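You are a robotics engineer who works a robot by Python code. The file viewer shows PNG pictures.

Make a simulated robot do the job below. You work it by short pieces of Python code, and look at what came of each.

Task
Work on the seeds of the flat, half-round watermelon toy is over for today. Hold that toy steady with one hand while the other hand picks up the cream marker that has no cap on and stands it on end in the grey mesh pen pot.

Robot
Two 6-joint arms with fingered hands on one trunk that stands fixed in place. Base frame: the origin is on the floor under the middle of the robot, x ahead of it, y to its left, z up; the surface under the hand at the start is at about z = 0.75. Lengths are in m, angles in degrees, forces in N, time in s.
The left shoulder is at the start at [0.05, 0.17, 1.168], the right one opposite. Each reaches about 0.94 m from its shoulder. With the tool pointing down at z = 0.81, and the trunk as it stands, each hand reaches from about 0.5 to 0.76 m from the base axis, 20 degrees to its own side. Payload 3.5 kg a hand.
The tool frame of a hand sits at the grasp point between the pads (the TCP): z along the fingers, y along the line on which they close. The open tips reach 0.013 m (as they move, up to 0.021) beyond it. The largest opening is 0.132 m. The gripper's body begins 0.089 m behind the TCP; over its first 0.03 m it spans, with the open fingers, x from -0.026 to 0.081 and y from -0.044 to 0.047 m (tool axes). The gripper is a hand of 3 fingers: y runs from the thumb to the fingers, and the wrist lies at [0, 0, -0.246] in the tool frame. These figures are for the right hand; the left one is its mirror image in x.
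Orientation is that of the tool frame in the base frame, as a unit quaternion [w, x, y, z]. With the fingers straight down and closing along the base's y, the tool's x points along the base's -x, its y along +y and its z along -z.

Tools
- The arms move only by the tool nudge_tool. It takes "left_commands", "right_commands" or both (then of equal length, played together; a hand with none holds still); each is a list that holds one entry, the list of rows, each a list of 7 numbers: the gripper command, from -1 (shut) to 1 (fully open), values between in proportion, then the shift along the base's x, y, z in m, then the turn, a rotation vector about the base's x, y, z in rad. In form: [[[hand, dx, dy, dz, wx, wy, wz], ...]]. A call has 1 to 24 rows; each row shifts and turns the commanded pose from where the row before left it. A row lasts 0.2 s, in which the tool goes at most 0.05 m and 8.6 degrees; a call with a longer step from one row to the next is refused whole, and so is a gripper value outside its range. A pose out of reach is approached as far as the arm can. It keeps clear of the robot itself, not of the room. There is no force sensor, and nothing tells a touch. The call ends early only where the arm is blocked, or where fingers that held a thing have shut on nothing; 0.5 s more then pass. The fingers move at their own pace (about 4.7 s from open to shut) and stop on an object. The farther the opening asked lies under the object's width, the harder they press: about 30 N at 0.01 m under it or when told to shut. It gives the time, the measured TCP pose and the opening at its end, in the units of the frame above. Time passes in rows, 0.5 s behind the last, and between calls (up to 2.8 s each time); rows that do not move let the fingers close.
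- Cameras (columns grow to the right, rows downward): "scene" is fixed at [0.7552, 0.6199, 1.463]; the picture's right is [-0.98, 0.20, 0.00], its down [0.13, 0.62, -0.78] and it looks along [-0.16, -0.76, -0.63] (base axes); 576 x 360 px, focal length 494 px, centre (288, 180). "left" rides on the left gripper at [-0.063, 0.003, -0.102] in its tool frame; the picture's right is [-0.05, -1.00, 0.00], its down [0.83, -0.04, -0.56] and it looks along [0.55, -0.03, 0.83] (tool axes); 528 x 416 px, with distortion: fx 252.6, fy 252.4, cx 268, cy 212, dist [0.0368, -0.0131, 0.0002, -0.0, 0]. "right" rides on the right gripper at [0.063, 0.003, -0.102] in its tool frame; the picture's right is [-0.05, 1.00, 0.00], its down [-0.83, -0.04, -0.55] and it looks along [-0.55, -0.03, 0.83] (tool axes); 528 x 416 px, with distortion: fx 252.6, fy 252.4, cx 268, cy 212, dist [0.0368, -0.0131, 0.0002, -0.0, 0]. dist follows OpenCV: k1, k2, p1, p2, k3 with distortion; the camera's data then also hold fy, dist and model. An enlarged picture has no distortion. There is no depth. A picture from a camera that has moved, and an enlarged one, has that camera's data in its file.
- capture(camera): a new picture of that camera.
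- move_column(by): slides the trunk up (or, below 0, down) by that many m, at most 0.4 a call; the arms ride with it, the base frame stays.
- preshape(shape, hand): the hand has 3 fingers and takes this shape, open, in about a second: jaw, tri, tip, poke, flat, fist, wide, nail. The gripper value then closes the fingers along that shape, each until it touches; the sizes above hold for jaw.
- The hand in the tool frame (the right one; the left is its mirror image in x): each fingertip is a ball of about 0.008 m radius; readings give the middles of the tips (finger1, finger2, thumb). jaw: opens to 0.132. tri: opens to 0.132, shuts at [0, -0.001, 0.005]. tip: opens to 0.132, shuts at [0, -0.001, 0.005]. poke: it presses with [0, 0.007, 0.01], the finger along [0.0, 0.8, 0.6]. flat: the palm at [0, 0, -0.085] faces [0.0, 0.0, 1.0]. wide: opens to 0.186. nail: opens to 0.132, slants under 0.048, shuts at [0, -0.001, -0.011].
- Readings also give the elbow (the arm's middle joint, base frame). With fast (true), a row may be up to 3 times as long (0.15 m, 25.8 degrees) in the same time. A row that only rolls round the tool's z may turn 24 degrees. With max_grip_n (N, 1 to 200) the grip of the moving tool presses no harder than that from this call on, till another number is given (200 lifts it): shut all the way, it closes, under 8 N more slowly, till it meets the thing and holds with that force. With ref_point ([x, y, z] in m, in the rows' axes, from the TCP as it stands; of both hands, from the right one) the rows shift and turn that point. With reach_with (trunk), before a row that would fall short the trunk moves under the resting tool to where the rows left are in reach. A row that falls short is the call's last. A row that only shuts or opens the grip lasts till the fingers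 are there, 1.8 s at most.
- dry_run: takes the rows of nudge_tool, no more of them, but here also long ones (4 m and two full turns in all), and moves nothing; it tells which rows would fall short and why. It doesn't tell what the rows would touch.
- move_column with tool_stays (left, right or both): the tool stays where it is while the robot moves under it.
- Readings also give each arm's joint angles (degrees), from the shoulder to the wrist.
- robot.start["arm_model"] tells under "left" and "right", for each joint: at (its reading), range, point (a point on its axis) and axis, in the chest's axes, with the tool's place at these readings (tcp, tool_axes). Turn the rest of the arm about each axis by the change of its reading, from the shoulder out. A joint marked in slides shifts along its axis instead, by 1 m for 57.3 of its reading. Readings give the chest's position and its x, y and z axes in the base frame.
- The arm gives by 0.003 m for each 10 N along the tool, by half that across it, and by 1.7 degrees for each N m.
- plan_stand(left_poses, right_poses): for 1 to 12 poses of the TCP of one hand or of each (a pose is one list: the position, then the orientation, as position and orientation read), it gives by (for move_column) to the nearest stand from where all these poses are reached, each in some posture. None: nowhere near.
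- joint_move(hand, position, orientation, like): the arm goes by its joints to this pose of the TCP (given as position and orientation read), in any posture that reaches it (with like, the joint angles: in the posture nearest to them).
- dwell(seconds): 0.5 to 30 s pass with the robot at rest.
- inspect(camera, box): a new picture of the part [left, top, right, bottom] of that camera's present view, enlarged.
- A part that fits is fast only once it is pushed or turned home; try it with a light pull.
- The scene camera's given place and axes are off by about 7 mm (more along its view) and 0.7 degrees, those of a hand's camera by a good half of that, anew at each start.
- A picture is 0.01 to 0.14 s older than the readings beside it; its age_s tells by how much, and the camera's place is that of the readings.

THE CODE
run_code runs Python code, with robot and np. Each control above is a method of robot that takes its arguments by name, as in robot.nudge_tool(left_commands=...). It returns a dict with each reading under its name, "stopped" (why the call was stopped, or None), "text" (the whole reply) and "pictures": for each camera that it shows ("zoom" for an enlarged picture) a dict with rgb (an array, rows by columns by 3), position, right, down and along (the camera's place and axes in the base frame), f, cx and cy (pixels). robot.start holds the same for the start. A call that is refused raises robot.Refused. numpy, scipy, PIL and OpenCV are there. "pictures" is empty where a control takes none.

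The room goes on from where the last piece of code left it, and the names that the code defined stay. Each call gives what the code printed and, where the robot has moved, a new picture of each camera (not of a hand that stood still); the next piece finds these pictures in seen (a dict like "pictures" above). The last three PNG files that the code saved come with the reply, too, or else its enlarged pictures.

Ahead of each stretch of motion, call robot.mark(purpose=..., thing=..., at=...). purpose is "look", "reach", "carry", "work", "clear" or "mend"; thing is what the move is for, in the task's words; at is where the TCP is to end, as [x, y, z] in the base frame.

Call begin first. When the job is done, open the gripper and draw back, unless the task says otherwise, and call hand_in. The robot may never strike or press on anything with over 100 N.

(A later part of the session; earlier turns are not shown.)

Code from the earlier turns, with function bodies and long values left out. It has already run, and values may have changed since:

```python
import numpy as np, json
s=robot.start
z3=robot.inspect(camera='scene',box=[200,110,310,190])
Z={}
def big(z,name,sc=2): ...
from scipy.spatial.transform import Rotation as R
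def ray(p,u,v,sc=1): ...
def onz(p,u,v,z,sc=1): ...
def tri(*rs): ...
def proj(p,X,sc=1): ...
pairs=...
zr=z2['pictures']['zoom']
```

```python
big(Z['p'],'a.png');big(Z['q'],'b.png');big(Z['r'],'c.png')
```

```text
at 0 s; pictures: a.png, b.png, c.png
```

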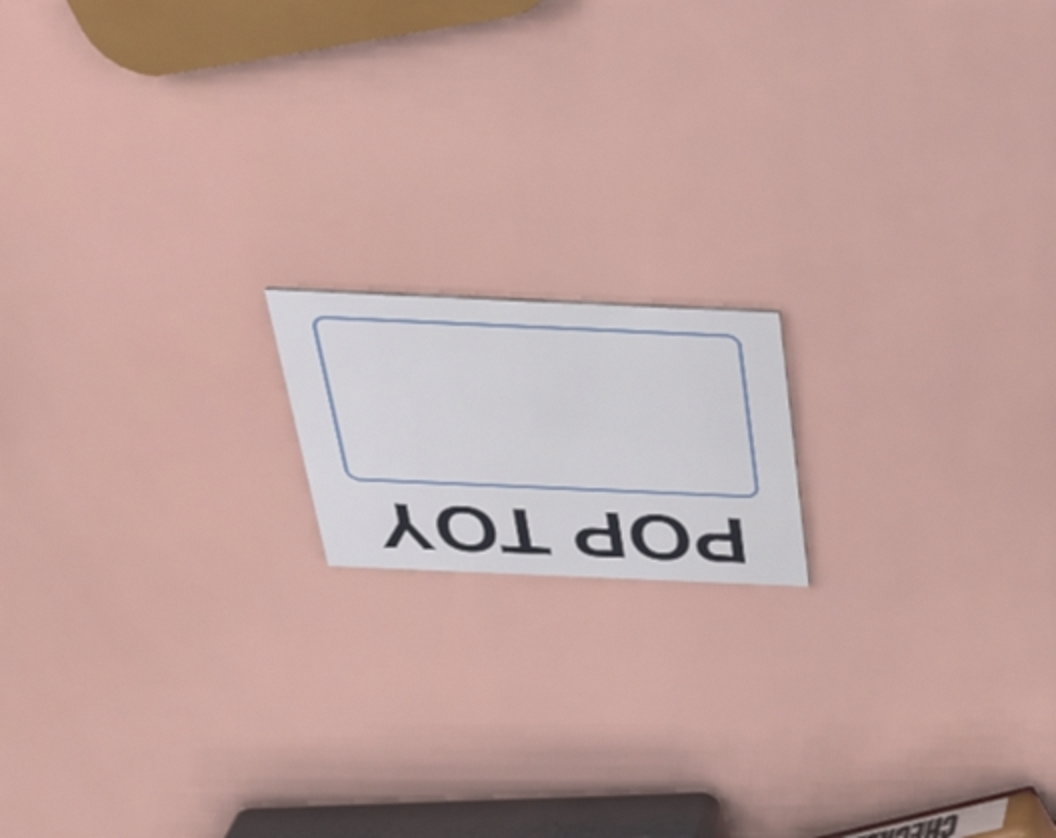

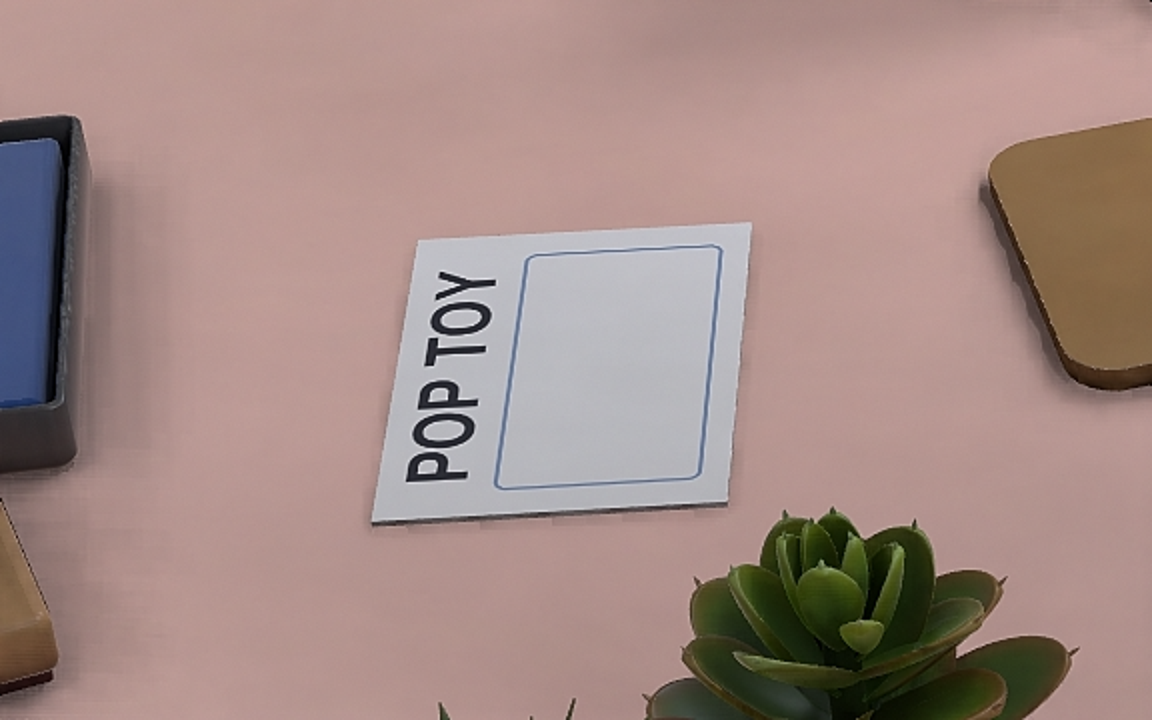

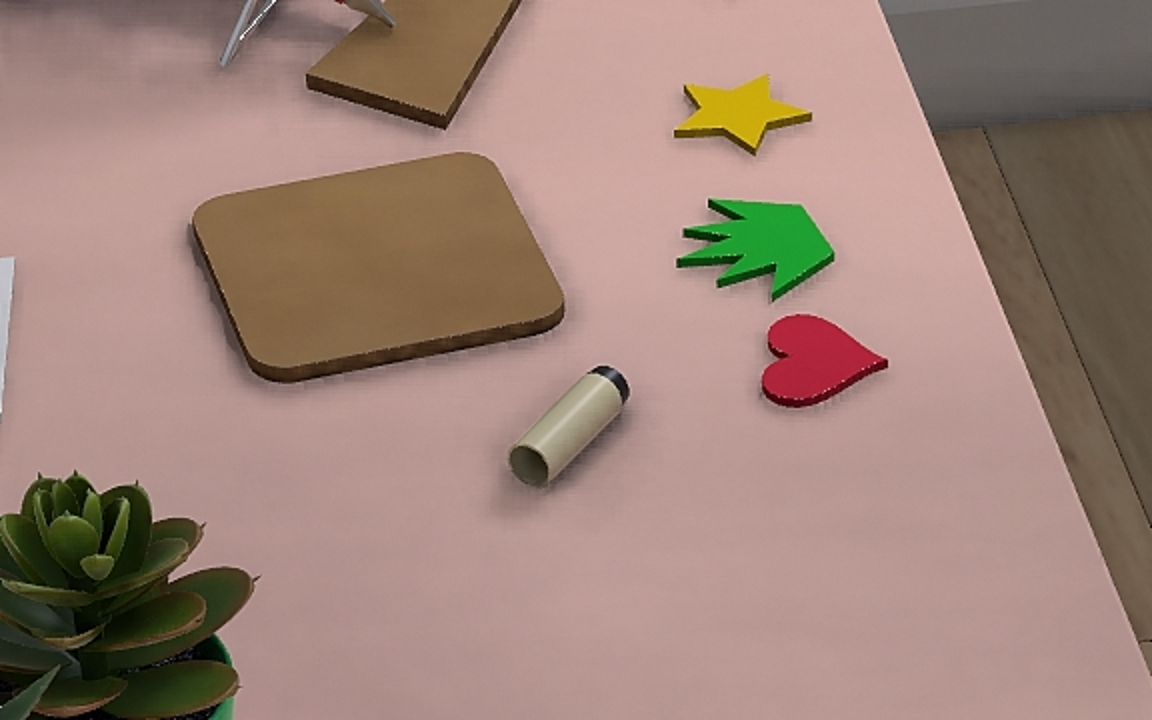

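```python
from scipy.optimize import least_squares
def Rq(q): return R.from_quat([q[1],q[2],q[3],q[0]])
def qR(r):
    q=r.as_quat(); return [float(q[3]),float(q[0]),float(q[1]),float(q[2])]
def tips(s,h): return np.array(s[h+'_position'])+Rq(s[h+'_orientation']).apply(np.array(s[h+'_fingertips']))
OBS=[] # name, cam, pic, uv(2x), sigma px(2x)
def ob(n,cam,k,uv,sg=2.0): OBS.append((n,cam,Z[k],uv,sg))
for k,(a,b) in pairs.items():
    if k!='ring': ob(k,'scene','d',a,3); ob(k,'right','e',b,3)
ob('cm','scene','d',(308,32)); ob('cm','right','k',(765,72))
for n,a,b in [('p1',(377,47),(94,359)),('p2',(414,328),(574,277)),('p3',(71,429),(611,489)),('p4',(69,128),(166,559))]:
    ob(n,'scene','o',a); ob(n,'right','n',b)
for n,a,b in [('c1',(751,222),(265,289)),('c2',(727,501),(779,312)),('c3',(372,521),(808,586)),('c4',(418,240),(328,565))]:
    ob(n,'scene','q',a); ob(n,'right','p',b)
for n,a,b in [('heart',(887,360),(874,176)),('star1',(811,113),(184,190)),('star2',(674,131),(278,417)),('leaf',(677,260),(634,456))]:
    ob(n,'scene','r',a); ob(n,'right','m',b)
KN={}
tl=tips(s,'left');tr=tips(s,'right')
print(proj(Z['i'],tl[:2],2),proj(Z['j'],tl[2],2),proj(Z['h'],tr,2))
for k,t in (('i',tl[0]),('j',tl[2]),('h',tr[0]),('h',tr[2])):
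    print(2*Z[k]['f']*0.008/((t-Z[k]['position'])@Z[k]['along']))
KN.update(l1=tl[0],l2=tl[1],l3=tl[2],r1=tr[0],r2=tr[1],r3=tr[2])
ob('l1','scene','i',(401,508),15);ob('l2','scene','i',(665,468),15);ob('l3','scene','j',(528,528),15)
ob('r1','scene','h',(562,616),6);ob('r2','scene','h',(698,605),6);ob('r3','scene','h',(426,265),6)
CAMS=['scene','right','left']
def corr(p,c):
    M=np.array([p['right'],p['down'],p['along']]).T
    U,_,Vt=np.linalg.svd(M);M=U@Vt
    M2=M@R.from_rotvec(c[3:]).as_matrix()
    q=dict(p);q['position']=np.array(p['position'])+M@c[:3];q['right'],q['down'],q['along']=M2.T
    return q
def BA(verbose=True):
    names=sorted({o[0] for o in OBS if o[0] not in KN and sum(1 for q in OBS if q[0]==o[0])>1})
    X0=[tri(*[ray(o[2],*o[3],2) for o in OBS if o[0]==n])[0] for n in names]
    sig=np.array([[.005,.005,.008,.008,.008,.008],[.003,.003,.004,.005,.005,.005],[.003,.003,.004,.005,.005,.005]])
    def f(x,det=False):
        C=x[:18].reshape(3,6);P=dict(zip(names,x[18:].reshape(-1,3)));P.update(KN)
        r=list((C/sig).ravel());D=[]
        for n,cam,p,uv,sg in OBS:
            if n not in P: continue
            e=proj(corr(p,C[CAMS.index(cam)]),P[n],2)[0]-uv
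            r+=list(e/sg);D.append((n,cam,e.round(1)))
        for grp,off in ((['p1','p2','p3','p4','c1','c2','c3','c4'],[0]*4+[.001]*4),([n for n in ['s1','s2','s3','s4','s5','s6'] if n in P],0)):
            zz=np.array([P[n][2] for n in grp])-off; r+=list((zz-zz.mean())/0.0005)
        return (C,P,D) if det else np.array(r)
    o=least_squares(f,np.r_[np.zeros(18),np.ravel(X0)],x_scale=0.001)
    C,P,D=f(o.x,True);sd=np.sqrt(np.diag(np.linalg.inv(o.jac.T@o.jac)))
    if verbose:
        print('cost',o.cost);print(C)
        for i,n in enumerate(names): print(n,P[n],sd[18+3*i:21+3*i])
        print([(n,c,list(map(float,e))) for n,c,e in D if abs(e).max()>3])
    return dict(zip(CAMS,C)),P
C,P=BA()
```

```text
[[440.3208 430.9305]
 [711.2927 388.3114]] [[578.359  481.2984]] [[744.1075 566.4262]
 [608.3951 581.0407]
 [469.2805 229.2306]]
97.77106954681912
77.9740891304779
48.24185683350791
42.64114345376392
cost 520.7212438571347
[[-0.0017 -0.0046 -0.0003  0.0017  0.011  -0.0018]
 [-0.0001  0.0001 -0.0009  0.0024 -0.0039  0.0014]
 [ 0.     -0.      0.     -0.     -0.     -0.    ]]
c1 [ 0.769  -0.4697  0.747 ] [0.0014 0.0044 0.0034]
c2 [ 0.7801 -0.3698  0.747 ] [0.0013 0.0039 0.0033]
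c3 [ 0.8503 -0.3776  0.747 ] [0.0015 0.004  0.0033]
c4 [ 0.8392 -0.4775  0.7469] [0.0016 0.0045 0.0034]
cm [ 0.7271 -0.1112  0.7534] [0.0012 0.0028 0.003 ]
heart [ 0.5359 -0.3665  0.7501] [0.0015 0.0039 0.0032]
leaf [ 0.584  -0.4275  0.7493] [0.0014 0.0043 0.0033]
nib [0.7146 0.0508 0.7607] [0.0013 0.0023 0.003 ]
p1 [ 1.0424 -0.206   0.746 ] [0.0023 0.0035 0.0034]
p2 [ 1.0125 -0.0602  0.7461] [0.0023 0.0029 0.0033]
p3 [ 1.1165 -0.0388  0.7461] [0.0028 0.003  0.0034]
p4 [ 1.1464 -0.1845  0.746 ] [0.0029 0.0035 0.0034]
s1 [ 0.7209 -0.0749  0.7517] [0.0012 0.0027 0.0029]
s2 [ 0.7256 -0.0348  0.7516] [0.0013 0.0026 0.0029]
s3 [0.7297 0.0056 0.7516] [0.0013 0.0025 0.003 ]
s5 [ 0.6859 -0.0084  0.7516] [0.0012 0.0025 0.0029]
s6 [0.6893 0.0329 0.7515] [0.0013 0.0024 0.0029]
star1 [ 0.5311 -0.495   0.7503] [0.0017 0.0049 0.0036]
star2 [ 0.5728 -0.495   0.7492] [0.0016 0.0048 0.0035]
[('l1', 'scene', [-9.5, -11.4]), ('l2', 'scene', [-5.0, -14.3]), ('l3', 'scene', [3.0, 10.8]), ('r1', 'scene', [138.1, -10.3]), ('r2', 'scene', [-133.3, 14.8])]
at 0 s; pictures: none, as the robot has not moved
```

```python
KN.update(r1=tr[1],r2=tr[0])
C,P=BA()
def cz(k,cam): return corr(Z[k],C[cam])
print('ring',tri(ray(cz('d','scene'),521,522,2),ray(cz('e','right'),745,440,2)))
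print('rim',*tri(ray(cz('b','scene'),529,208,2),ray(cz('c','right'),586,591,2)))
print('base',*tri(ray(cz('b','scene'),590,498,2),ray(cz('c','right'),447,298,2)))
print('butt',onz(cz('e','right'),127,320,P['nib'][2]+0.001,2))
arc=[(378,683),(560,637),(700,567),(790,478),(828,360),(805,240),(760,170),(690,115),(600,79),(500,62),(410,60)]
A=np.array([onz(cz('a','scene'),*uv,P['cm'][2],2) for uv in arc]);print(A)
o=least_squares(lambda x:np.hypot(A[:,0]-x[0],A[:,1]-x[1])-x[2],[.75,0,.11]);print(o.x,o.fun)
for uv in [(382,625),(384,604),(560,585),(560,567),(442,518),(593,505),(735,402)]:
    X=onz(cz('a','scene'),*uv,P['cm'][2],2);print(uv,X,np.hypot(*(X[:2]-o.x[:2])))
print('plant1 top',tri(ray(cz('l','scene'),672,100,2),ray(cz('k','right'),436,530,2)))
print('plant2 leaf',tri(ray(cz('l','scene'),659,243,2),ray(cz('k','right'),610,497,2)))
print('plant2 pot',tri(ray(cz('l','scene'),455,425,2),ray(cz('k','right'),632,565,2)))
```

```text
cost 3.1701583011647476
[[ 0.002  -0.0033  0.0053  0.0043  0.0072 -0.0014]
 [-0.0004  0.0008 -0.0011  0.0022 -0.0035 -0.0015]
 [-0.     -0.      0.     -0.     -0.     -0.    ]]
c1 [ 0.769  -0.4687  0.7499] [0.0014 0.0044 0.0034]
c2 [ 0.7797 -0.3692  0.7498] [0.0013 0.0039 0.0033]
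c3 [ 0.8496 -0.3768  0.7498] [0.0015 0.004  0.0033]
c4 [ 0.8388 -0.4763  0.7498] [0.0016 0.0045 0.0034]
cm [ 0.7264 -0.1118  0.7555] [0.0012 0.0028 0.0029]
heart [ 0.5367 -0.3669  0.7519] [0.0015 0.0039 0.0032]
leaf [ 0.5848 -0.4275  0.7515] [0.0014 0.0043 0.0033]
nib [0.7135 0.0496 0.7626] [0.0013 0.0023 0.0029]
p1 [ 1.0401 -0.2054  0.7489] [0.0023 0.0035 0.0034]
p2 [ 1.0099 -0.0604  0.7489] [0.0023 0.0029 0.0033]
p3 [ 1.1132 -0.0388  0.7489] [0.0028 0.003  0.0034]
p4 [ 1.1435 -0.1838  0.7489] [0.0029 0.0035 0.0034]
s1 [ 0.7201 -0.0756  0.7538] [0.0012 0.0027 0.0029]
s2 [ 0.7247 -0.0357  0.7537] [0.0013 0.0026 0.0029]
s3 [0.7286 0.0046 0.7537] [0.0013 0.0025 0.0029]
s5 [ 0.6851 -0.0094  0.7536] [0.0012 0.0025 0.0029]
s6 [0.6884 0.0316 0.7535] [0.0012 0.0024 0.0029]
star1 [ 0.5323 -0.4952  0.7523] [0.0016 0.0049 0.0036]
star2 [ 0.5738 -0.4949  0.7514] [0.0015 0.0048 0.0035]
[('l1', 'scene', [-6.6, -2.3]), ('l2', 'scene', [2.3, -5.7]), ('l3', 'scene', [1.8, 9.2])]
ring (array([0.7048, 0.0157, 0.7633]), [0.00029692825182283696, 0.0002969282518230204])
rim [ 0.8357 -0.0251  0.8449] [0.0007425407121990148, 0.0007425407121993977]
base [ 0.8361 -0.025   0.7567] [0.0007172366106213385, 0.0007172366106213818]
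butt [ 0.6777 -0.0871  0.7636]
[[ 0.7584  0.1079  0.7555]
 [ 0.7118  0.1036  0.7555]
 [ 0.6732  0.0896  0.7555]
 [ 0.6447  0.0662  0.7555]
 [ 0.6265  0.0287  0.7555]
 [ 0.6239 -0.0159  0.7555]
 [ 0.6313 -0.0453  0.7555]
 [ 0.6475 -0.0715  0.7555]
 [ 0.6715 -0.0919  0.7555]
 [ 0.7    -0.1051  0.7555]
 [ 0.7266 -0.1115  0.7555]]
[ 0.7327 -0.0014  0.1099] [ 0.0024 -0.0028 -0.0011  0.0011  0.0005 -0.0001  0.0007  0.0005 -0.0006
 -0.0011  0.0004]
(382, 625) [0.7557 0.0908 0.7555] 0.09499818824211456
(384, 604) [0.7545 0.0845 0.7555] 0.08859615433009262
(560, 585) [0.7095 0.0878 0.7555] 0.09217491605876087
(560, 567) [0.7087 0.0823 0.7555] 0.08701003359824959
(442, 518) [0.7368 0.0605 0.7555] 0.06201110878607724
(593, 505) [0.6974 0.0644 0.7555] 0.07466028331711443
(735, 402) [0.6543 0.038  0.7555] 0.08774739977722693
plant1 top (array([ 0.7594, -0.1905,  0.8647]), [0.00020766070246622047, 0.0002076607024660478])
plant2 leaf (array([ 0.766 , -0.1559,  0.8497]), [0.00017343972141962082, 0.0001734397214196852])
plant2 pot (array([ 0.8177, -0.145 ,  0.8119]), [0.0004755144019369653, 0.000475514401936992])
at 0 s; pictures: none, as the robot has not moved
```

```python
def frame(x=None,y=None,z=None):
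    if x is None: x=np.cross(y,z)
    if y is None: y=np.cross(z,x)
    return R.from_matrix(np.array([x,y,z]).T)
d2r=np.pi/180
def az(a): return np.array([np.cos(a*d2r),np.sin(a*d2r),0])
EZ=np.array([0,0,1.])
th=50*d2r
RL=frame(y=np.cos(th)*az(110)-np.sin(th)*EZ,z=-np.sin(th)*az(110)-np.cos(th)*EZ)
contact=np.array([0.700,0.0915,0.756])
pL=contact+0.008*EZ-RL.apply([0,0.008,0.005])
RP=frame(x=az(75.3),z=-EZ)
pP=np.array([0.7048,0.0157,0.7695])
be=14*d2r;ph=20
RR=frame(x=np.cos(be)*EZ+np.sin(be)*az(ph),z=np.cos(be)*az(ph)-np.sin(be)*EZ)
pR=np.array([0.836,-0.025,0.86])+0.028*az(ph)
print(pL,pR,(RR*RP.inv()).magnitude()/d2r)
print(robot.plan_stand(left_poses=[list(map(float,pL))+qR(RL)],right_poses=[list(map(float,pP))+qR(RP),list(map(float,pP+.1*EZ))+qR(RP),list(map(float,pR+.115*EZ))+qR(RR),list(map(float,pR))+qR(RR)])['text'])
for sz in (1.168,1.05,1.0,0.968):
    sh=np.array([0.051,-0.17,sz])
    print(sz,[ (round(float(np.linalg.norm(p+r.apply([0,0,-.246])-sh)),3), round(float(np.degrees(np.arccos(r.apply(EZ)@(p+r.apply([0,0,-.246])-sh)/np.linalg.norm(p+r.apply([0,0,-.246])-sh)))))) for p,r in ((pP,RP),(pP+.06*EZ,RP),(pP+.1*EZ,RP),(pR+.115*EZ,RR),(pR,RR))])
zz=robot.inspect(camera='right',box=[400,110,528,260])['pictures']['zoom']
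zz2=robot.inspect(camera='scene',box=[100,270,380,360])['pictures']['zoom']
pr=corr(s['pictures']['right'],C['right'])
for uv in [(490,198),(527,180),(527,210),(480,170),(415,190),(420,215),(500,215)]: print(uv,onz(pr,*uv,0.755))
for uv in [(230,0),(300,0),(400,0)]: print(uv,onz(s['pictures']['left'],*uv,0.75))
for uv in [(200,359),(300,359)]: print(uv,onz(corr(s['pictures']['scene'],C['scene']),*uv,0.75))
```

```text
[0.7004 0.0903 0.7733] [ 0.8623 -0.0154  0.86  ] 91.46341882010614
by: None
1.168 [(0.697, 77), (0.686, 82), (0.682, 86), (0.606, 13), (0.642, 15)]
1.05 [(0.681, 87), (0.68, 92), (0.683, 96), (0.592, 18), (0.606, 13)]
1.0 [(0.68, 91), (0.684, 96), (0.689, 100), (0.593, 22), (0.597, 14)]
0.968 [(0.681, 94), (0.688, 99), (0.695, 102), (0.595, 24), (0.594, 16)]
(490, 198) [0.7572 0.224  0.755 ]
(527, 180) [0.7197 0.2764 0.755 ]
(527, 210) [0.7907 0.311  0.755 ]
(480, 170) [0.6933 0.1795 0.755 ]
(415, 190) [0.7303 0.0707 0.755 ]
(420, 215) [0.7924 0.0972 0.755 ]
(500, 215) [0.8008 0.2621 0.755 ]
(230, 0) [0.632  0.3341 0.75  ]
(300, 0) [0.6376 0.2305 0.75  ]
(400, 0) [0.6447 0.0828 0.75  ]
(200, 359) [0.7948 0.1621 0.75  ]
(300, 359) [0.6396 0.1944 0.75  ]
at 0 s; pictures: scene, 023_zoom.png, 024_zoom.png
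```

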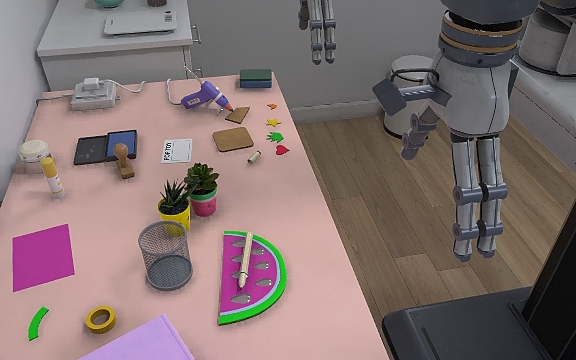

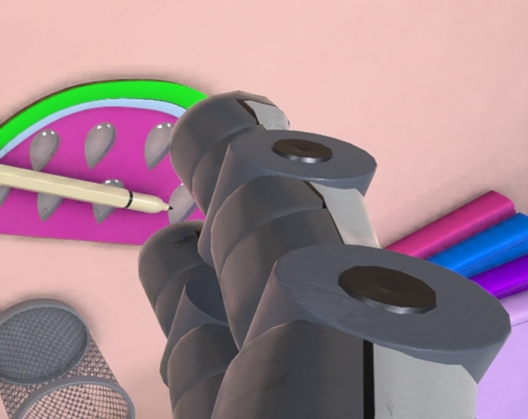

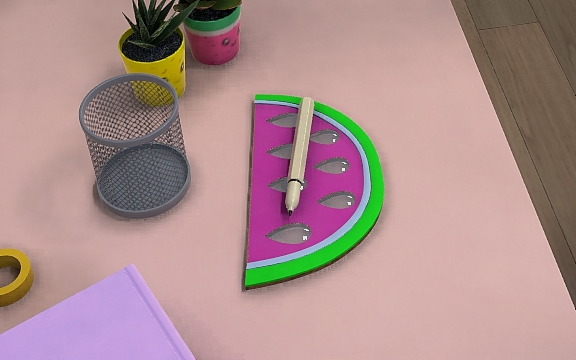

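```python
def PQ(p,r): return list(map(float,p))+qR(r)
print('L',robot.plan_stand(left_poses=[PQ(pL,RL)])['text'])
for n,(p,r) in dict(pick=(pP,RP),up=(pP+.1*EZ,RP),over=(pR+.115*EZ,RR),rel=(pR,RR)).items():
    print(n,robot.plan_stand(right_poses=[PQ(p,r)])['text'])
def row(g,p0,r0,p1,r1): return [float(g)]+list(map(float,np.array(p1)-p0))+list(map(float,(r1*r0.inv()).as_rotvec()))
p0=np.array(s['right_position']);r0=Rq(s['right_orientation'])
print(robot.dry_run(right_commands=[[row(1,p0,r0,pP+.06*EZ,RP),row(1,pP+.06*EZ,RP,pP,RP),row(1,pP,RP,pP+.1*EZ,RP),row(1,pP+.1*EZ,RP,pR+.115*EZ,RR),row(1,pR+.115*EZ,RR,pR,RR)]])['text'])
p0=np.array(s['left_position']);r0=Rq(s['left_orientation'])
print(robot.dry_run(left_commands=[[row(1,p0,r0,pL,RL)]])['text'])
```

```text
L by: -0.2
pick by: None
up by: None
over by: -0.1
rel by: -0.2
every row is in reach
right fingertips at the last pose, as now bent (base frame): [[0.894, -0.082, 0.871], [0.889, -0.084, 0.848], [0.84, 0.057, 0.86]]
every row is in reach
left fingertips at the last pose, as now bent (base frame): [[0.695, 0.135, 0.714], [0.673, 0.126, 0.714], [0.716, 0.041, 0.829]]
at 0 s; pictures: scene
```

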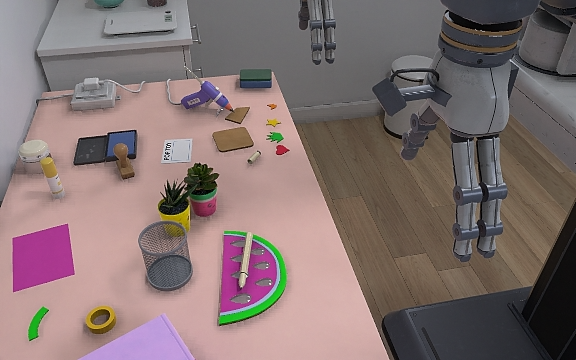

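```python
def show(r):
    print('stopped',r['stopped'],'t',r['clock'],'chest',r.get('chest position'))
    for h in ('left','right'):
        if h+'_position' in r:
            print(h,r[h+'_position'],r[h+'_orientation'],'open',r[h+'_opening'],'q',r[h+'_joint angles'])
            print('   tips',r[h+'_fingertips'],'base',tips(r,h).round(4).tolist())
            if h in CMD: print('   err',(np.array(r[h+'_position'])-CMD[h][0]).round(4),np.degrees((Rq(r[h+'_orientation'])*CMD[h][1].inv()).as_rotvec()).round(2))
CMD={}
def ease(t): return 0.5-0.5*np.cos(np.pi*np.clip(t,0,1))
def line(h,p1,r1,n):
    p0,r0=CMD[h];rv=(r1*r0.inv()).as_rotvec()
    return [(p0+(p1-p0)*ease(i/n),R.from_rotvec(rv*ease(i/n))*r0) for i in range(1,n+1)]
def rows(h,poses,g):
    p0,r0=CMD[h];out=[]
    for i,(p,r) in enumerate(poses):
        out.append(row(g[i] if np.ndim(g) else g,p0,r0,p,r));p0,r0=p,r
    return [out]
def go(left=None,right=None,**kw):
    a={}
    if left: a['left_commands']=rows('left',*left)
    if right: a['right_commands']=rows('right',*right)
    r=robot.nudge_tool(**a,**kw)
    if left: CMD['left']=left[0][-1]
    if right: CMD['right']=right[0][-1]
    show(r);return r
def G(w): return w/0.132*2-1
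robot.mark(purpose='reach',thing='watermelon toy (left hand) and uncapped cream marker (right hand)',at=list(map(float,pL+0.02*EZ)))
r=robot.move_column(by=-0.16);show(r)
for h in ('left','right'): CMD[h]=(np.array(r[h+'_position']),Rq(r[h+'_orientation']))
Lp=line('left',pL+0.02*EZ,RL,24);Rp=line('right',pP+0.05*EZ,RP,24)
d=robot.dry_run(left_commands=rows('left',Lp,-1),right_commands=rows('right',Rp,G(0.036)))['text'];print(d)
if r['stopped'] is None and 'every row is in reach' in d:
    r=go(left=(Lp,-1),right=(Rp,G(0.036)))
```

```text
stopped None t 2.5 chest [0.0014, -0.0003, 1.0089]
left [0.5214, 0.2696, 0.9803] [0.001, -0.001, 1.0, 0.0] open 0.1318 q [12.3, 114.4, 0.0, 6.3, 0.0, -114.4, 77.8]
   tips [[-0.012, 0.0739, 0.005], [0.0123, 0.0739, 0.0051], [-0.0003, -0.0743, 0.0037]] base [[0.5333, 0.3435, 0.9753], [0.509, 0.3435, 0.9752], [0.5219, 0.1953, 0.9766]]
right [0.53, -0.2112, 0.9434] [-0.001, 0.0, 1.0, 0.0] open 0.1319 q [5.0, 110.5, 0.0, 5.4, 0.0, -110.6, -95.0]
   tips [[0.0116, 0.0742, 0.0049], [-0.0115, 0.0738, 0.0055], [0.0003, -0.0747, 0.0037]] base [[0.5184, -0.137, 0.9385], [0.5415, -0.1374, 0.9379], [0.5297, -0.2859, 0.9397]]
every row is in reach
left fingertips at the last pose, as now bent (base frame): [[0.697, 0.138, 0.734], [0.674, 0.13, 0.734], [0.718, 0.045, 0.849]]
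right fingertips at the last pose, as now bent (base frame): [[0.779, 0.009, 0.815], [0.772, -0.015, 0.815], [0.631, 0.035, 0.816]]
stopped None t 8.6 chest [0.0017, -0.0001, 1.0088]
left [0.7008, 0.0915, 0.7941] [0.072, -0.158, 0.893, -0.416] open 0.0 q [9.7, 84.6, 0.0, 10.1, 50.2, -78.7, 92.4]
   tips [[-0.0115, 0.0035, 0.0034], [0.012, 0.0027, 0.004], [-0.0003, -0.0063, 0.0025]] base [[0.7117, 0.0951, 0.7892], [0.69, 0.0861, 0.7895], [0.7031, 0.086, 0.7973]]
   err [0.0004 0.0012 0.0008] [ 0.01  0.18 -0.01]
right [0.7037, 0.0156, 0.8188] [0.003, 0.791, 0.611, 0.0] open 0.0354 q [-15.9, 94.8, 0.0, 15.0, -0.2, -94.6, 30.6]
   tips [[0.0121, 0.0245, 0.0053], [-0.0119, 0.0253, 0.006], [0.0008, -0.0269, 0.0039]] base [[0.7305, 0.0211, 0.8136], [0.7252, -0.0023, 0.813], [0.6779, 0.0232, 0.8148]]
   err [-0.0011 -0.0001 -0.0007] [-0.27 -0.21  0.07]
at 9 s; pictures: scene, right, left
```

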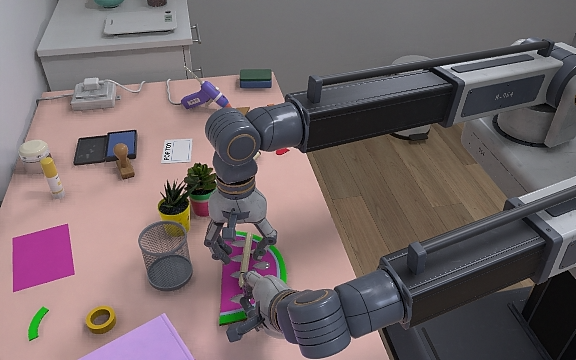

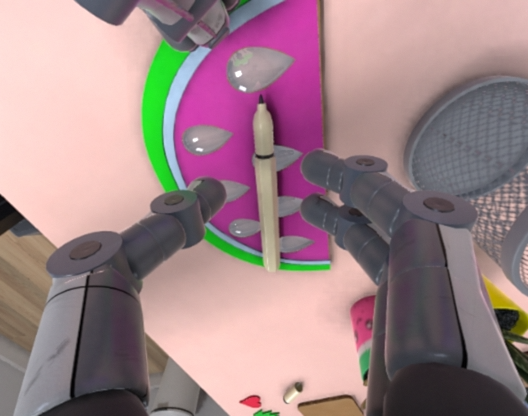

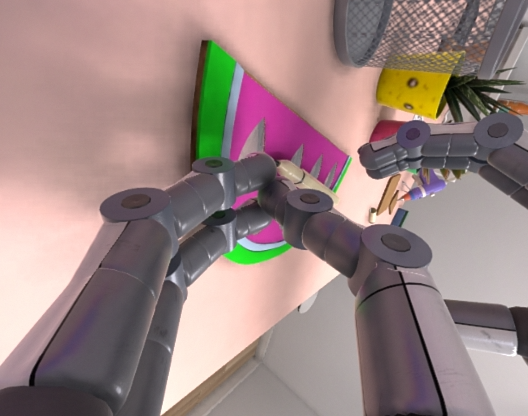

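```python
S1=r;seen1=dict(seen)
Z['R1']=robot.inspect(camera='right',box=[175,30,345,170])['pictures']['zoom']
Z['R2']=robot.inspect(camera='right',box=[185,145,355,280])['pictures']['zoom']
Z['L1']=robot.inspect(camera='left',box=[165,30,375,200])['pictures']['zoom']
Z['R3']=robot.inspect(camera='right',box=[215,340,315,416])['pictures']['zoom']
Z['S1']=robot.inspect(camera='scene',box=[180,195,320,345])['pictures']['zoom']
Z['L2']=robot.inspect(camera='left',box=[335,100,528,230])['pictures']['zoom']
big(Z['R1'],'a.png');big(Z['R2'],'b.png');big(Z['L1'],'c.png')
```

```text
at 9 s; pictures: a.png, b.png, c.png
```

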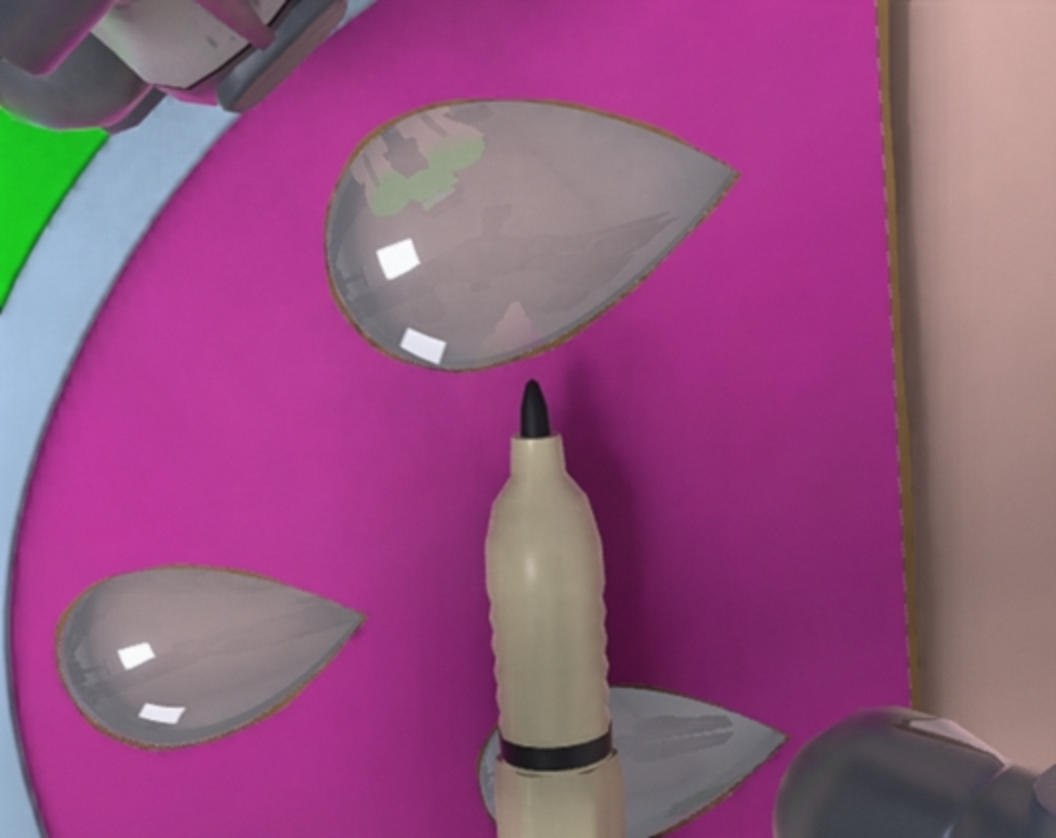

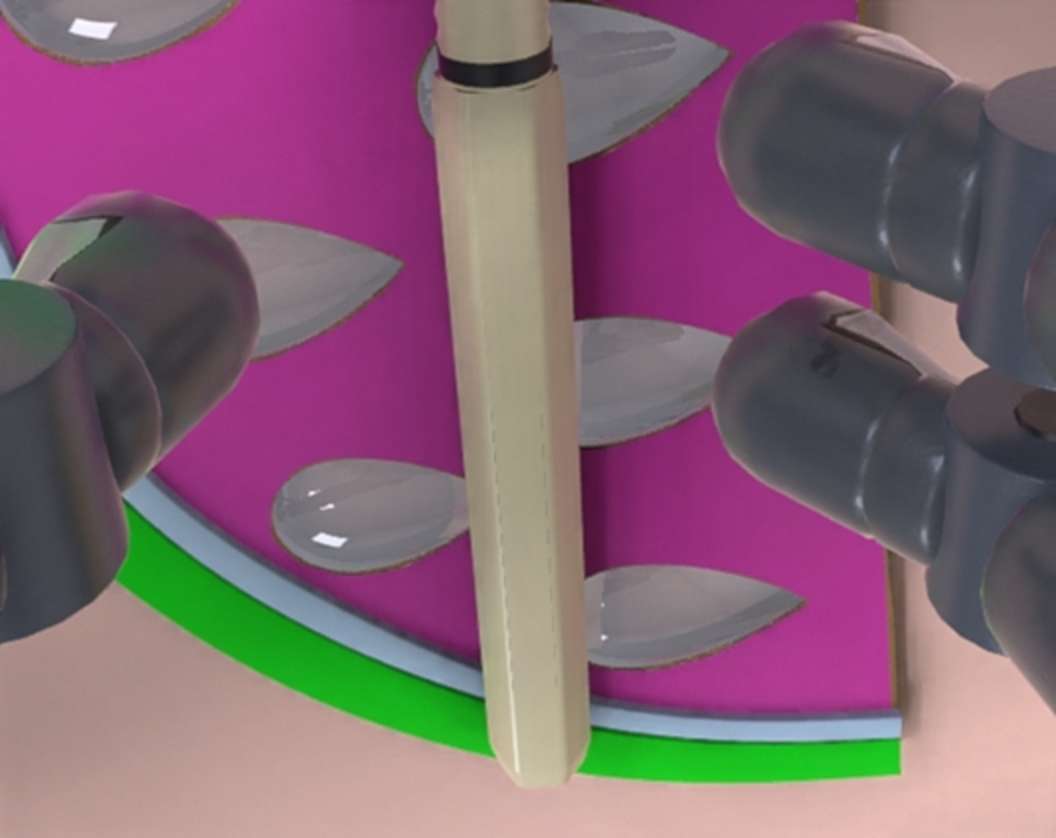

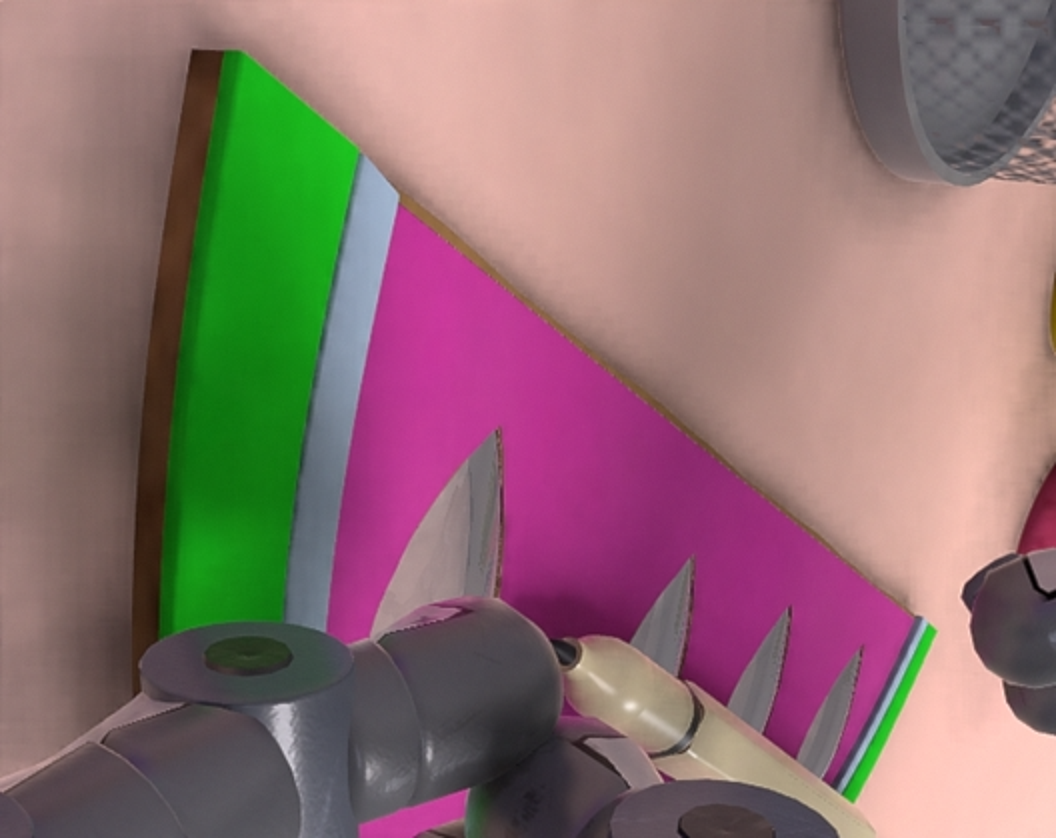

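```python
big(Z['R3'],'a.png');big(Z['S1'],'b.png');big(Z['L2'],'c.png')
```

```text
at 9 s; pictures: a.png, b.png, c.png
```

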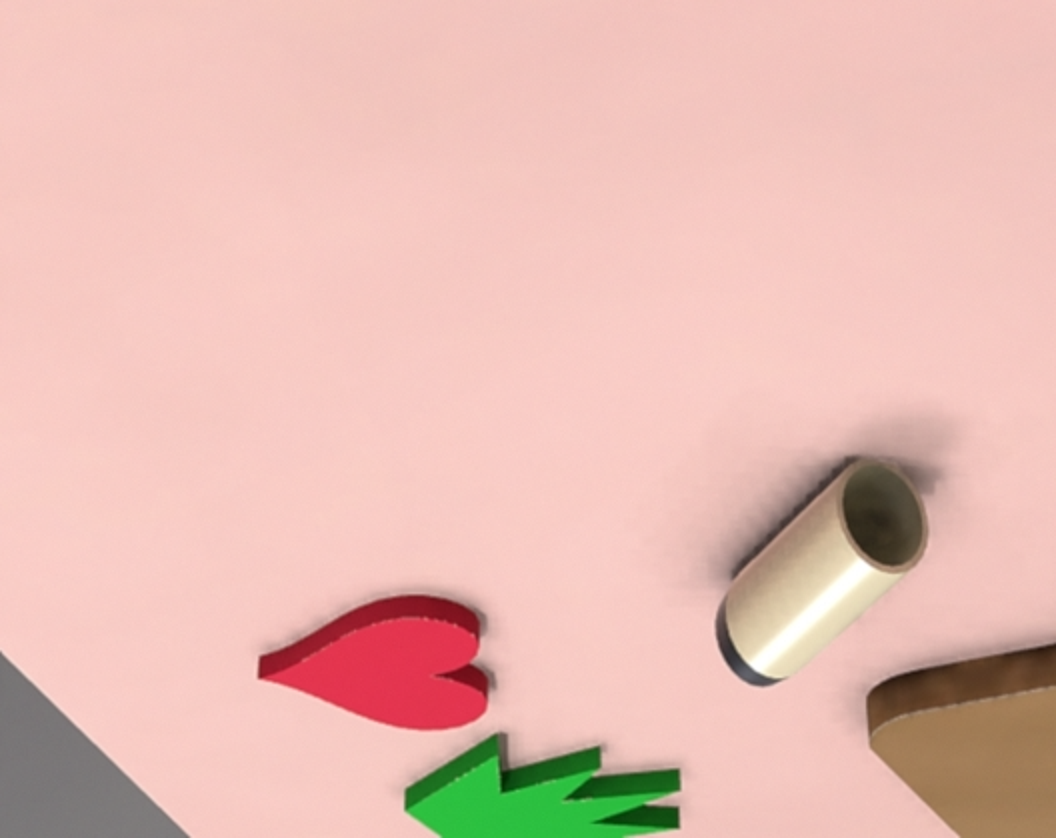

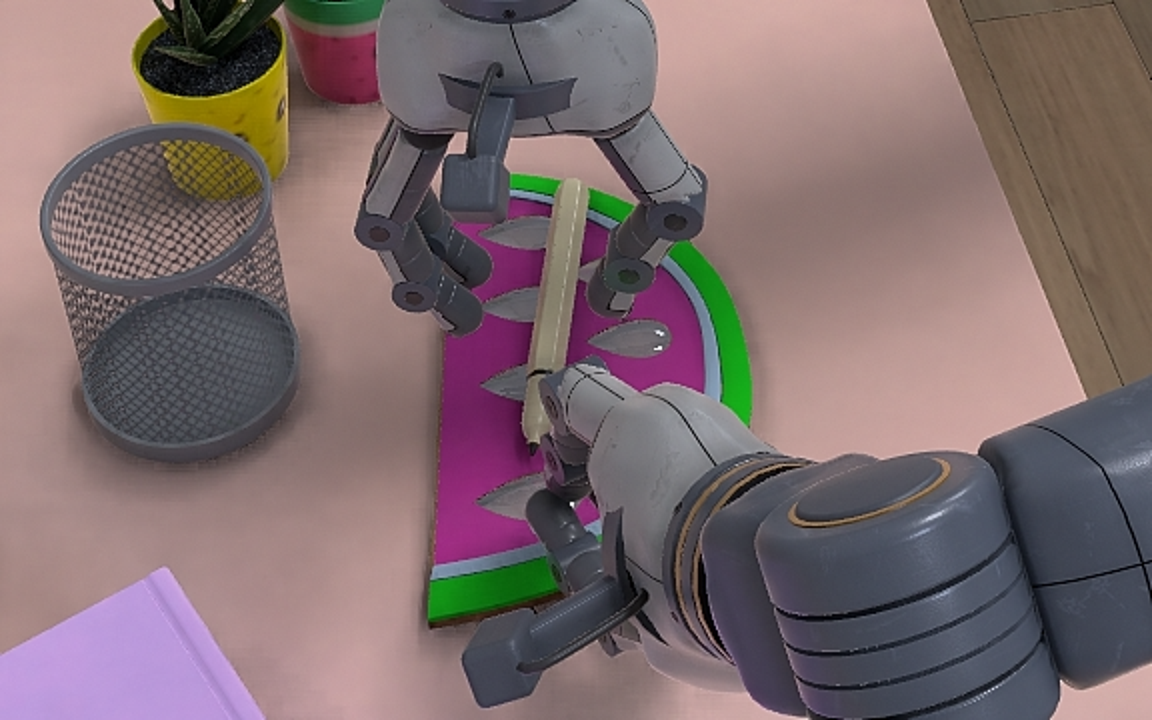

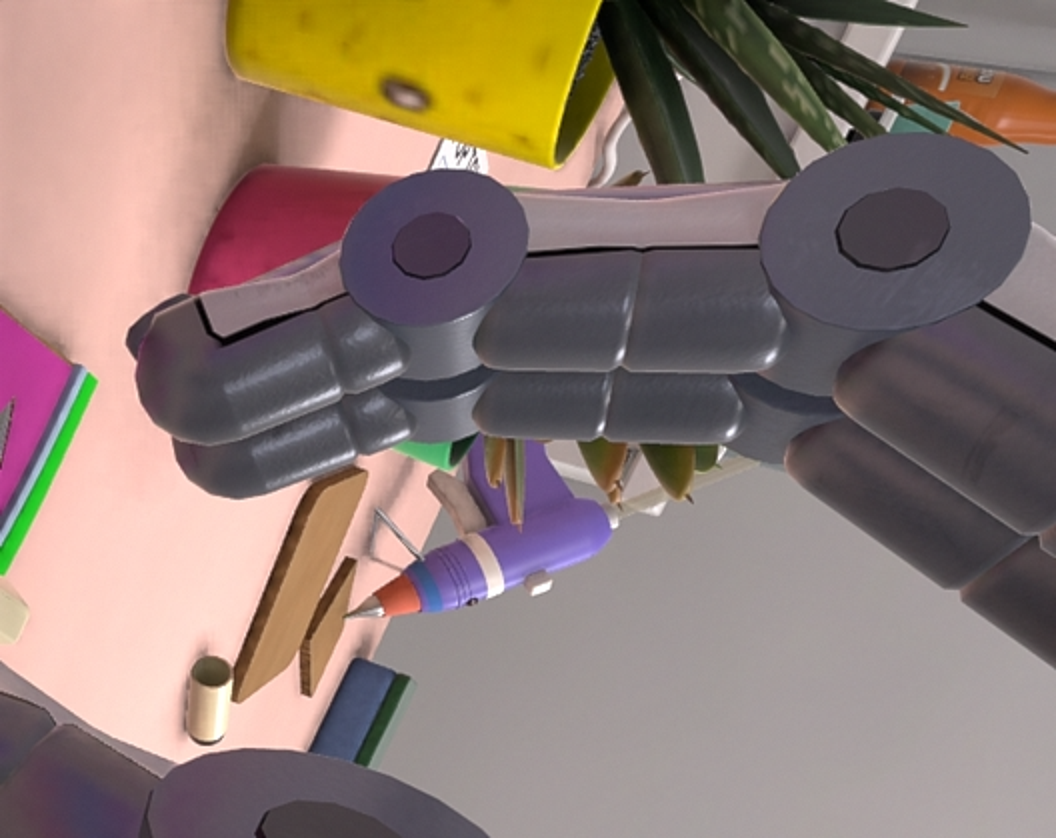

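```python
ob('s4','scene','a',(442,518),3);ob('cp','scene','a',(378,678),3)
ob('nib','right','R1',(532,380),4);ob('s4','right','R1',(740,174),4);ob('s6','right','R1',(367,618),4);ob('s3','right','R1',(790,736),4)
ob('s5','right','R2',(405,264),4);ob('s1','right','R2',(809,601),4);ob('cm','right','R2',(901,773),3)
ob('heart','right','R3',(258,679),4);ob('leaf','right','R3',(681,790),4)
ob('s4','left','L1',(500,425),5);ob('s3','left','L1',(694,553),4);ob('s2','left','L1',(792,603),4);ob('s1','left','L1',(863,645),4);ob('cm','left','L1',(937,628),3);ob('cp','left','L1',(243,51),5)
tr1=tips(S1,'right');tl1=tips(S1,'left')
KN.update(ra1=tr1[0],ra2=tr1[1],ra3=tr1[2],la1=tl1[0])
for k,cam,t in (('R2','right',tr1),('L2','left',tr1[:2]),('S1','scene',np.r_[tr1,tl1[:1]])):
    print(k,proj(cz(k,cam),t,2),[2*Z[k]['f']*0.008/((x-Z[k]['position'])@Z[k]['along']) for x in t])
ob('ra1','right','R2',(822,135),12);ob('ra2','right','R2',(806,392),12);ob('ra3','right','R2',(155,305),15)
ob('ra1','left','L2',(216,374),8)
C,P=BA()
# knuckles
def toolplane(p,uv,r,h,x,sc=1):
    o,d=ray(p,*uv,sc);Rt=Rq(r[h+'_orientation']);o=Rt.inv().apply(o-r[h+'_position']);d=Rt.inv().apply(d)
    return o+d*(x-o[0])/d[0]
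pl=corr(seen1['left'],C['left'])
for n,uv,x in (('f dip',(213,164),-0.022),('f pip',(135,202),-0.023),('t dip',(309,199),-0.011),('t pip',(396,242),-0.012)):
    t=toolplane(pl,uv,S1,'left',x);print(n,t,Rq(S1['left_orientation']).apply(t)+S1['left_position'])
pr=corr(seen1['right'],C['right'])
for n,a,b in (('dip',(366,162),(432,245)),('pip',(439,205),(892,229))):
    X,e=tri(ray(pr,*a),ray(cz('L2','left'),*b,2));print(n,Rq(S1['right_orientation']).inv().apply(X-S1['right_position']),e)
zc=P['nib'][2]
for k,a,b in (('R1',(485,560),(603,556)),('R1',(497,700),(609,696)),('R1',(499,742),(612,738)),('R2',(434,110),(565,106)),('R2',(458,400),(577,396)),('R2',(486,720),(590,716))):
    A_,B_=onz(cz(k,'right'),*a,zc,2),onz(cz(k,'right'),*b,zc,2);print((A_+B_)/2,np.linalg.norm(A_-B_))
print('butt',tri(ray(cz('e','right'),127,320,2),ray(cz('R2','right'),542,762,2)))
print('ring',tri(ray(cz('d','scene'),521,522,2),ray(cz('e','right'),745,440,2),ray(cz('R1','right'),555,742,2)))
```

```text
R2 [[821.6253 186.856 ]
 [814.53   443.1479]
 [168.6461 353.9067]] [np.float64(107.12243167257118), np.float64(95.80244306207548), np.float64(101.35353707086654)]
L2 [[209.1856 405.5022]
 [235.5205 456.5428]] [np.float64(71.16707474455471), np.float64(62.989162902723535)]
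S1 [[468.718  312.6628]
 [475.8776 265.1036]
 [612.7235 292.7312]
 [551.9703 509.2201]] [np.float64(21.870219298254646), np.float64(21.400860775594964), np.float64(21.72141405059081), np.float64(22.872162093442796)]
cost 14.935734690448145
[[ 0.0041 -0.0028  0.0068  0.0049  0.0049 -0.0033]
 [-0.0001  0.0049 -0.0022  0.0069  0.0013 -0.0026]
 [ 0.0016  0.0015  0.0048  0.0027  0.0025  0.0016]]
c1 [ 0.7698 -0.465   0.7521] [0.0009 0.001  0.0013]
c2 [ 0.7802 -0.3658  0.7521] [0.0007 0.0008 0.0012]
c3 [ 0.8498 -0.3731  0.7521] [0.0007 0.0009 0.0013]
c4 [ 0.8393 -0.4722  0.7521] [0.0009 0.001  0.0013]
cm [ 0.7265 -0.1091  0.7583] [0.0004 0.0005 0.0009]
cp [0.7575 0.108  0.7574] [0.0009 0.0031 0.0039]
heart [ 0.5382 -0.3652  0.7532] [0.0008 0.0007 0.001 ]
leaf [ 0.5865 -0.4255  0.7528] [0.0009 0.0009 0.0011]
nib [0.713  0.0523 0.7659] [0.0005 0.0005 0.001 ]
p1 [ 1.0389 -0.2016  0.7511] [0.0009 0.001  0.0013]
p2 [ 1.0085 -0.0571  0.7513] [0.0009 0.0008 0.0013]
p3 [ 1.1111 -0.0353  0.7513] [0.001  0.001  0.0013]
p4 [ 1.1416 -0.1797  0.7511] [0.0011 0.0011 0.0014]
s1 [ 0.72   -0.0731  0.7569] [0.0004 0.0005 0.0009]
s2 [ 0.7245 -0.033   0.7567] [0.0005 0.0005 0.0009]
s3 [0.7284 0.0072 0.7568] [0.0004 0.0005 0.0009]
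s4 [0.7364 0.0621 0.757 ] [0.0005 0.0005 0.0009]
s5 [ 0.6849 -0.0069  0.7568] [0.0005 0.0005 0.0009]
s6 [0.688  0.0341 0.7568] [0.0005 0.0005 0.0009]
star1 [ 0.5341 -0.4932  0.7539] [0.001  0.0014 0.0016]
star2 [ 0.5755 -0.4925  0.7532] [0.001  0.0013 0.0015]
[('l1', 'scene', [-11.9, 1.9]), ('l3', 'scene', [-0.4, 9.1]), ('r1', 'scene', [3.2, 0.1]), ('r2', 'scene', [3.9, -3.0]), ('r3', 'scene', [3.1, -3.7]), ('ra1', 'right', [-15.1, 8.8]), ('ra2', 'right', [-5.5, 10.9]), ('ra3', 'right', [4.7, 6.0]), ('ra1', 'left', [-8.7, 12.4])]
f dip [-0.022   0.0208 -0.0139] [0.7132 0.1216 0.7871]
f pip [-0.023   0.0358 -0.0435] [0.7031 0.1523 0.7946]
t dip [-0.011  -0.0157 -0.0176] [0.7101 0.0984 0.8174]
t pip [-0.012  -0.0381 -0.0427] [0.7095 0.1033 0.8507]
dip [ 0.0208  0.0415 -0.0108] [0.0001793981702277323, 0.00017939817022755822]
pip [ 0.0205  0.0514 -0.0437] [0.00028210206511427395, 0.00028210206511427]
[0.7088 0.0365 0.7659] 0.011895503822711454
[0.7052 0.0224 0.7659] 0.011873249250682184
[0.7041 0.018  0.7659] 0.012167163240484315
[0.7028 0.0123 0.7659] 0.014071052550978016
[ 0.6935 -0.0236  0.7659] 0.014334143098163372
[ 0.6803 -0.0749  0.7659] 0.014466831804084602
butt (array([ 0.6783, -0.0842,  0.7652]), [0.00023407567268553638, 0.00023407567268559696])
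ring (array([0.7044, 0.0181, 0.7666]), [0.00045106928446933195, 0.00010583419546021526, 0.0003746838189444296])
at 9 s; pictures: none, as the robot has not moved
```

```python
th=39*d2r
RL2=frame(y=np.cos(th)*az(110)-np.sin(th)*EZ,z=-np.sin(th)*az(110)-np.cos(th)*EZ)
tipmid=np.array([0.696,0.0905,0.7635])
pL2=tipmid-RL2.apply([0,0.003,0.0037])
robot.mark(purpose='reach',thing='watermelon toy, to hold it steady by its rind',at=list(map(float,pL2)))
Lp=line('left',pL2,RL2,8)
Lr=line('left',pL2,RL2,5)
Lp=[(p,Lr[min(i,4)][1]) for i,(p,_) in enumerate(Lp)]
r=go(left=(Lp,-1));S2=r
Z['L3']=robot.inspect(camera='left',box=[185,40,395,230])['pictures']['zoom']
Z['R4']=robot.inspect(camera='right',box=[150,0,330,140])['pictures']['zoom']
Z['S2']=robot.inspect(camera='scene',box=[195,222,303,330])['pictures']['zoom']
big(Z['L3'],'a.png');big(Z['R4'],'b.png');big(Z['S2'],'c.png')
```

```text
stopped None t 10.4 chest [0.0016, -0.0001, 1.0089]
left [0.6961, 0.0923, 0.77] [0.057, -0.162, 0.929, -0.328] open 0.0 q [6.6, 85.5, 0.0, 10.2, 38.7, -78.2, 97.6]
   tips [[-0.0122, 0.0017, 0.0039], [0.0124, 0.002, 0.0043], [-0.0003, -0.0063, 0.0025]] base [[0.708, 0.0954, 0.7659], [0.6848, 0.087, 0.7654], [0.6986, 0.0863, 0.772]]
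   err [0.0001 0.0018 0.0017] [ 0.1   0.06 -0.22]
right [0.7035, 0.0156, 0.819] [0.003, 0.791, 0.611, 0.0] open 0.0354 q [-15.9, 94.8, 0.0, 15.0, -0.2, -94.6, 30.6]
   tips [[0.0121, 0.0245, 0.0053], [-0.0119, 0.0253, 0.006], [0.0008, -0.0269, 0.0039]] base [[0.7303, 0.0211, 0.8138], [0.725, -0.0023, 0.8132], [0.6777, 0.0232, 0.815]]
   err [-0.0013 -0.0001 -0.0005] [-0.27 -0.21  0.07]
at 10 s; pictures: scene, left, a.png, b.png, c.png
```

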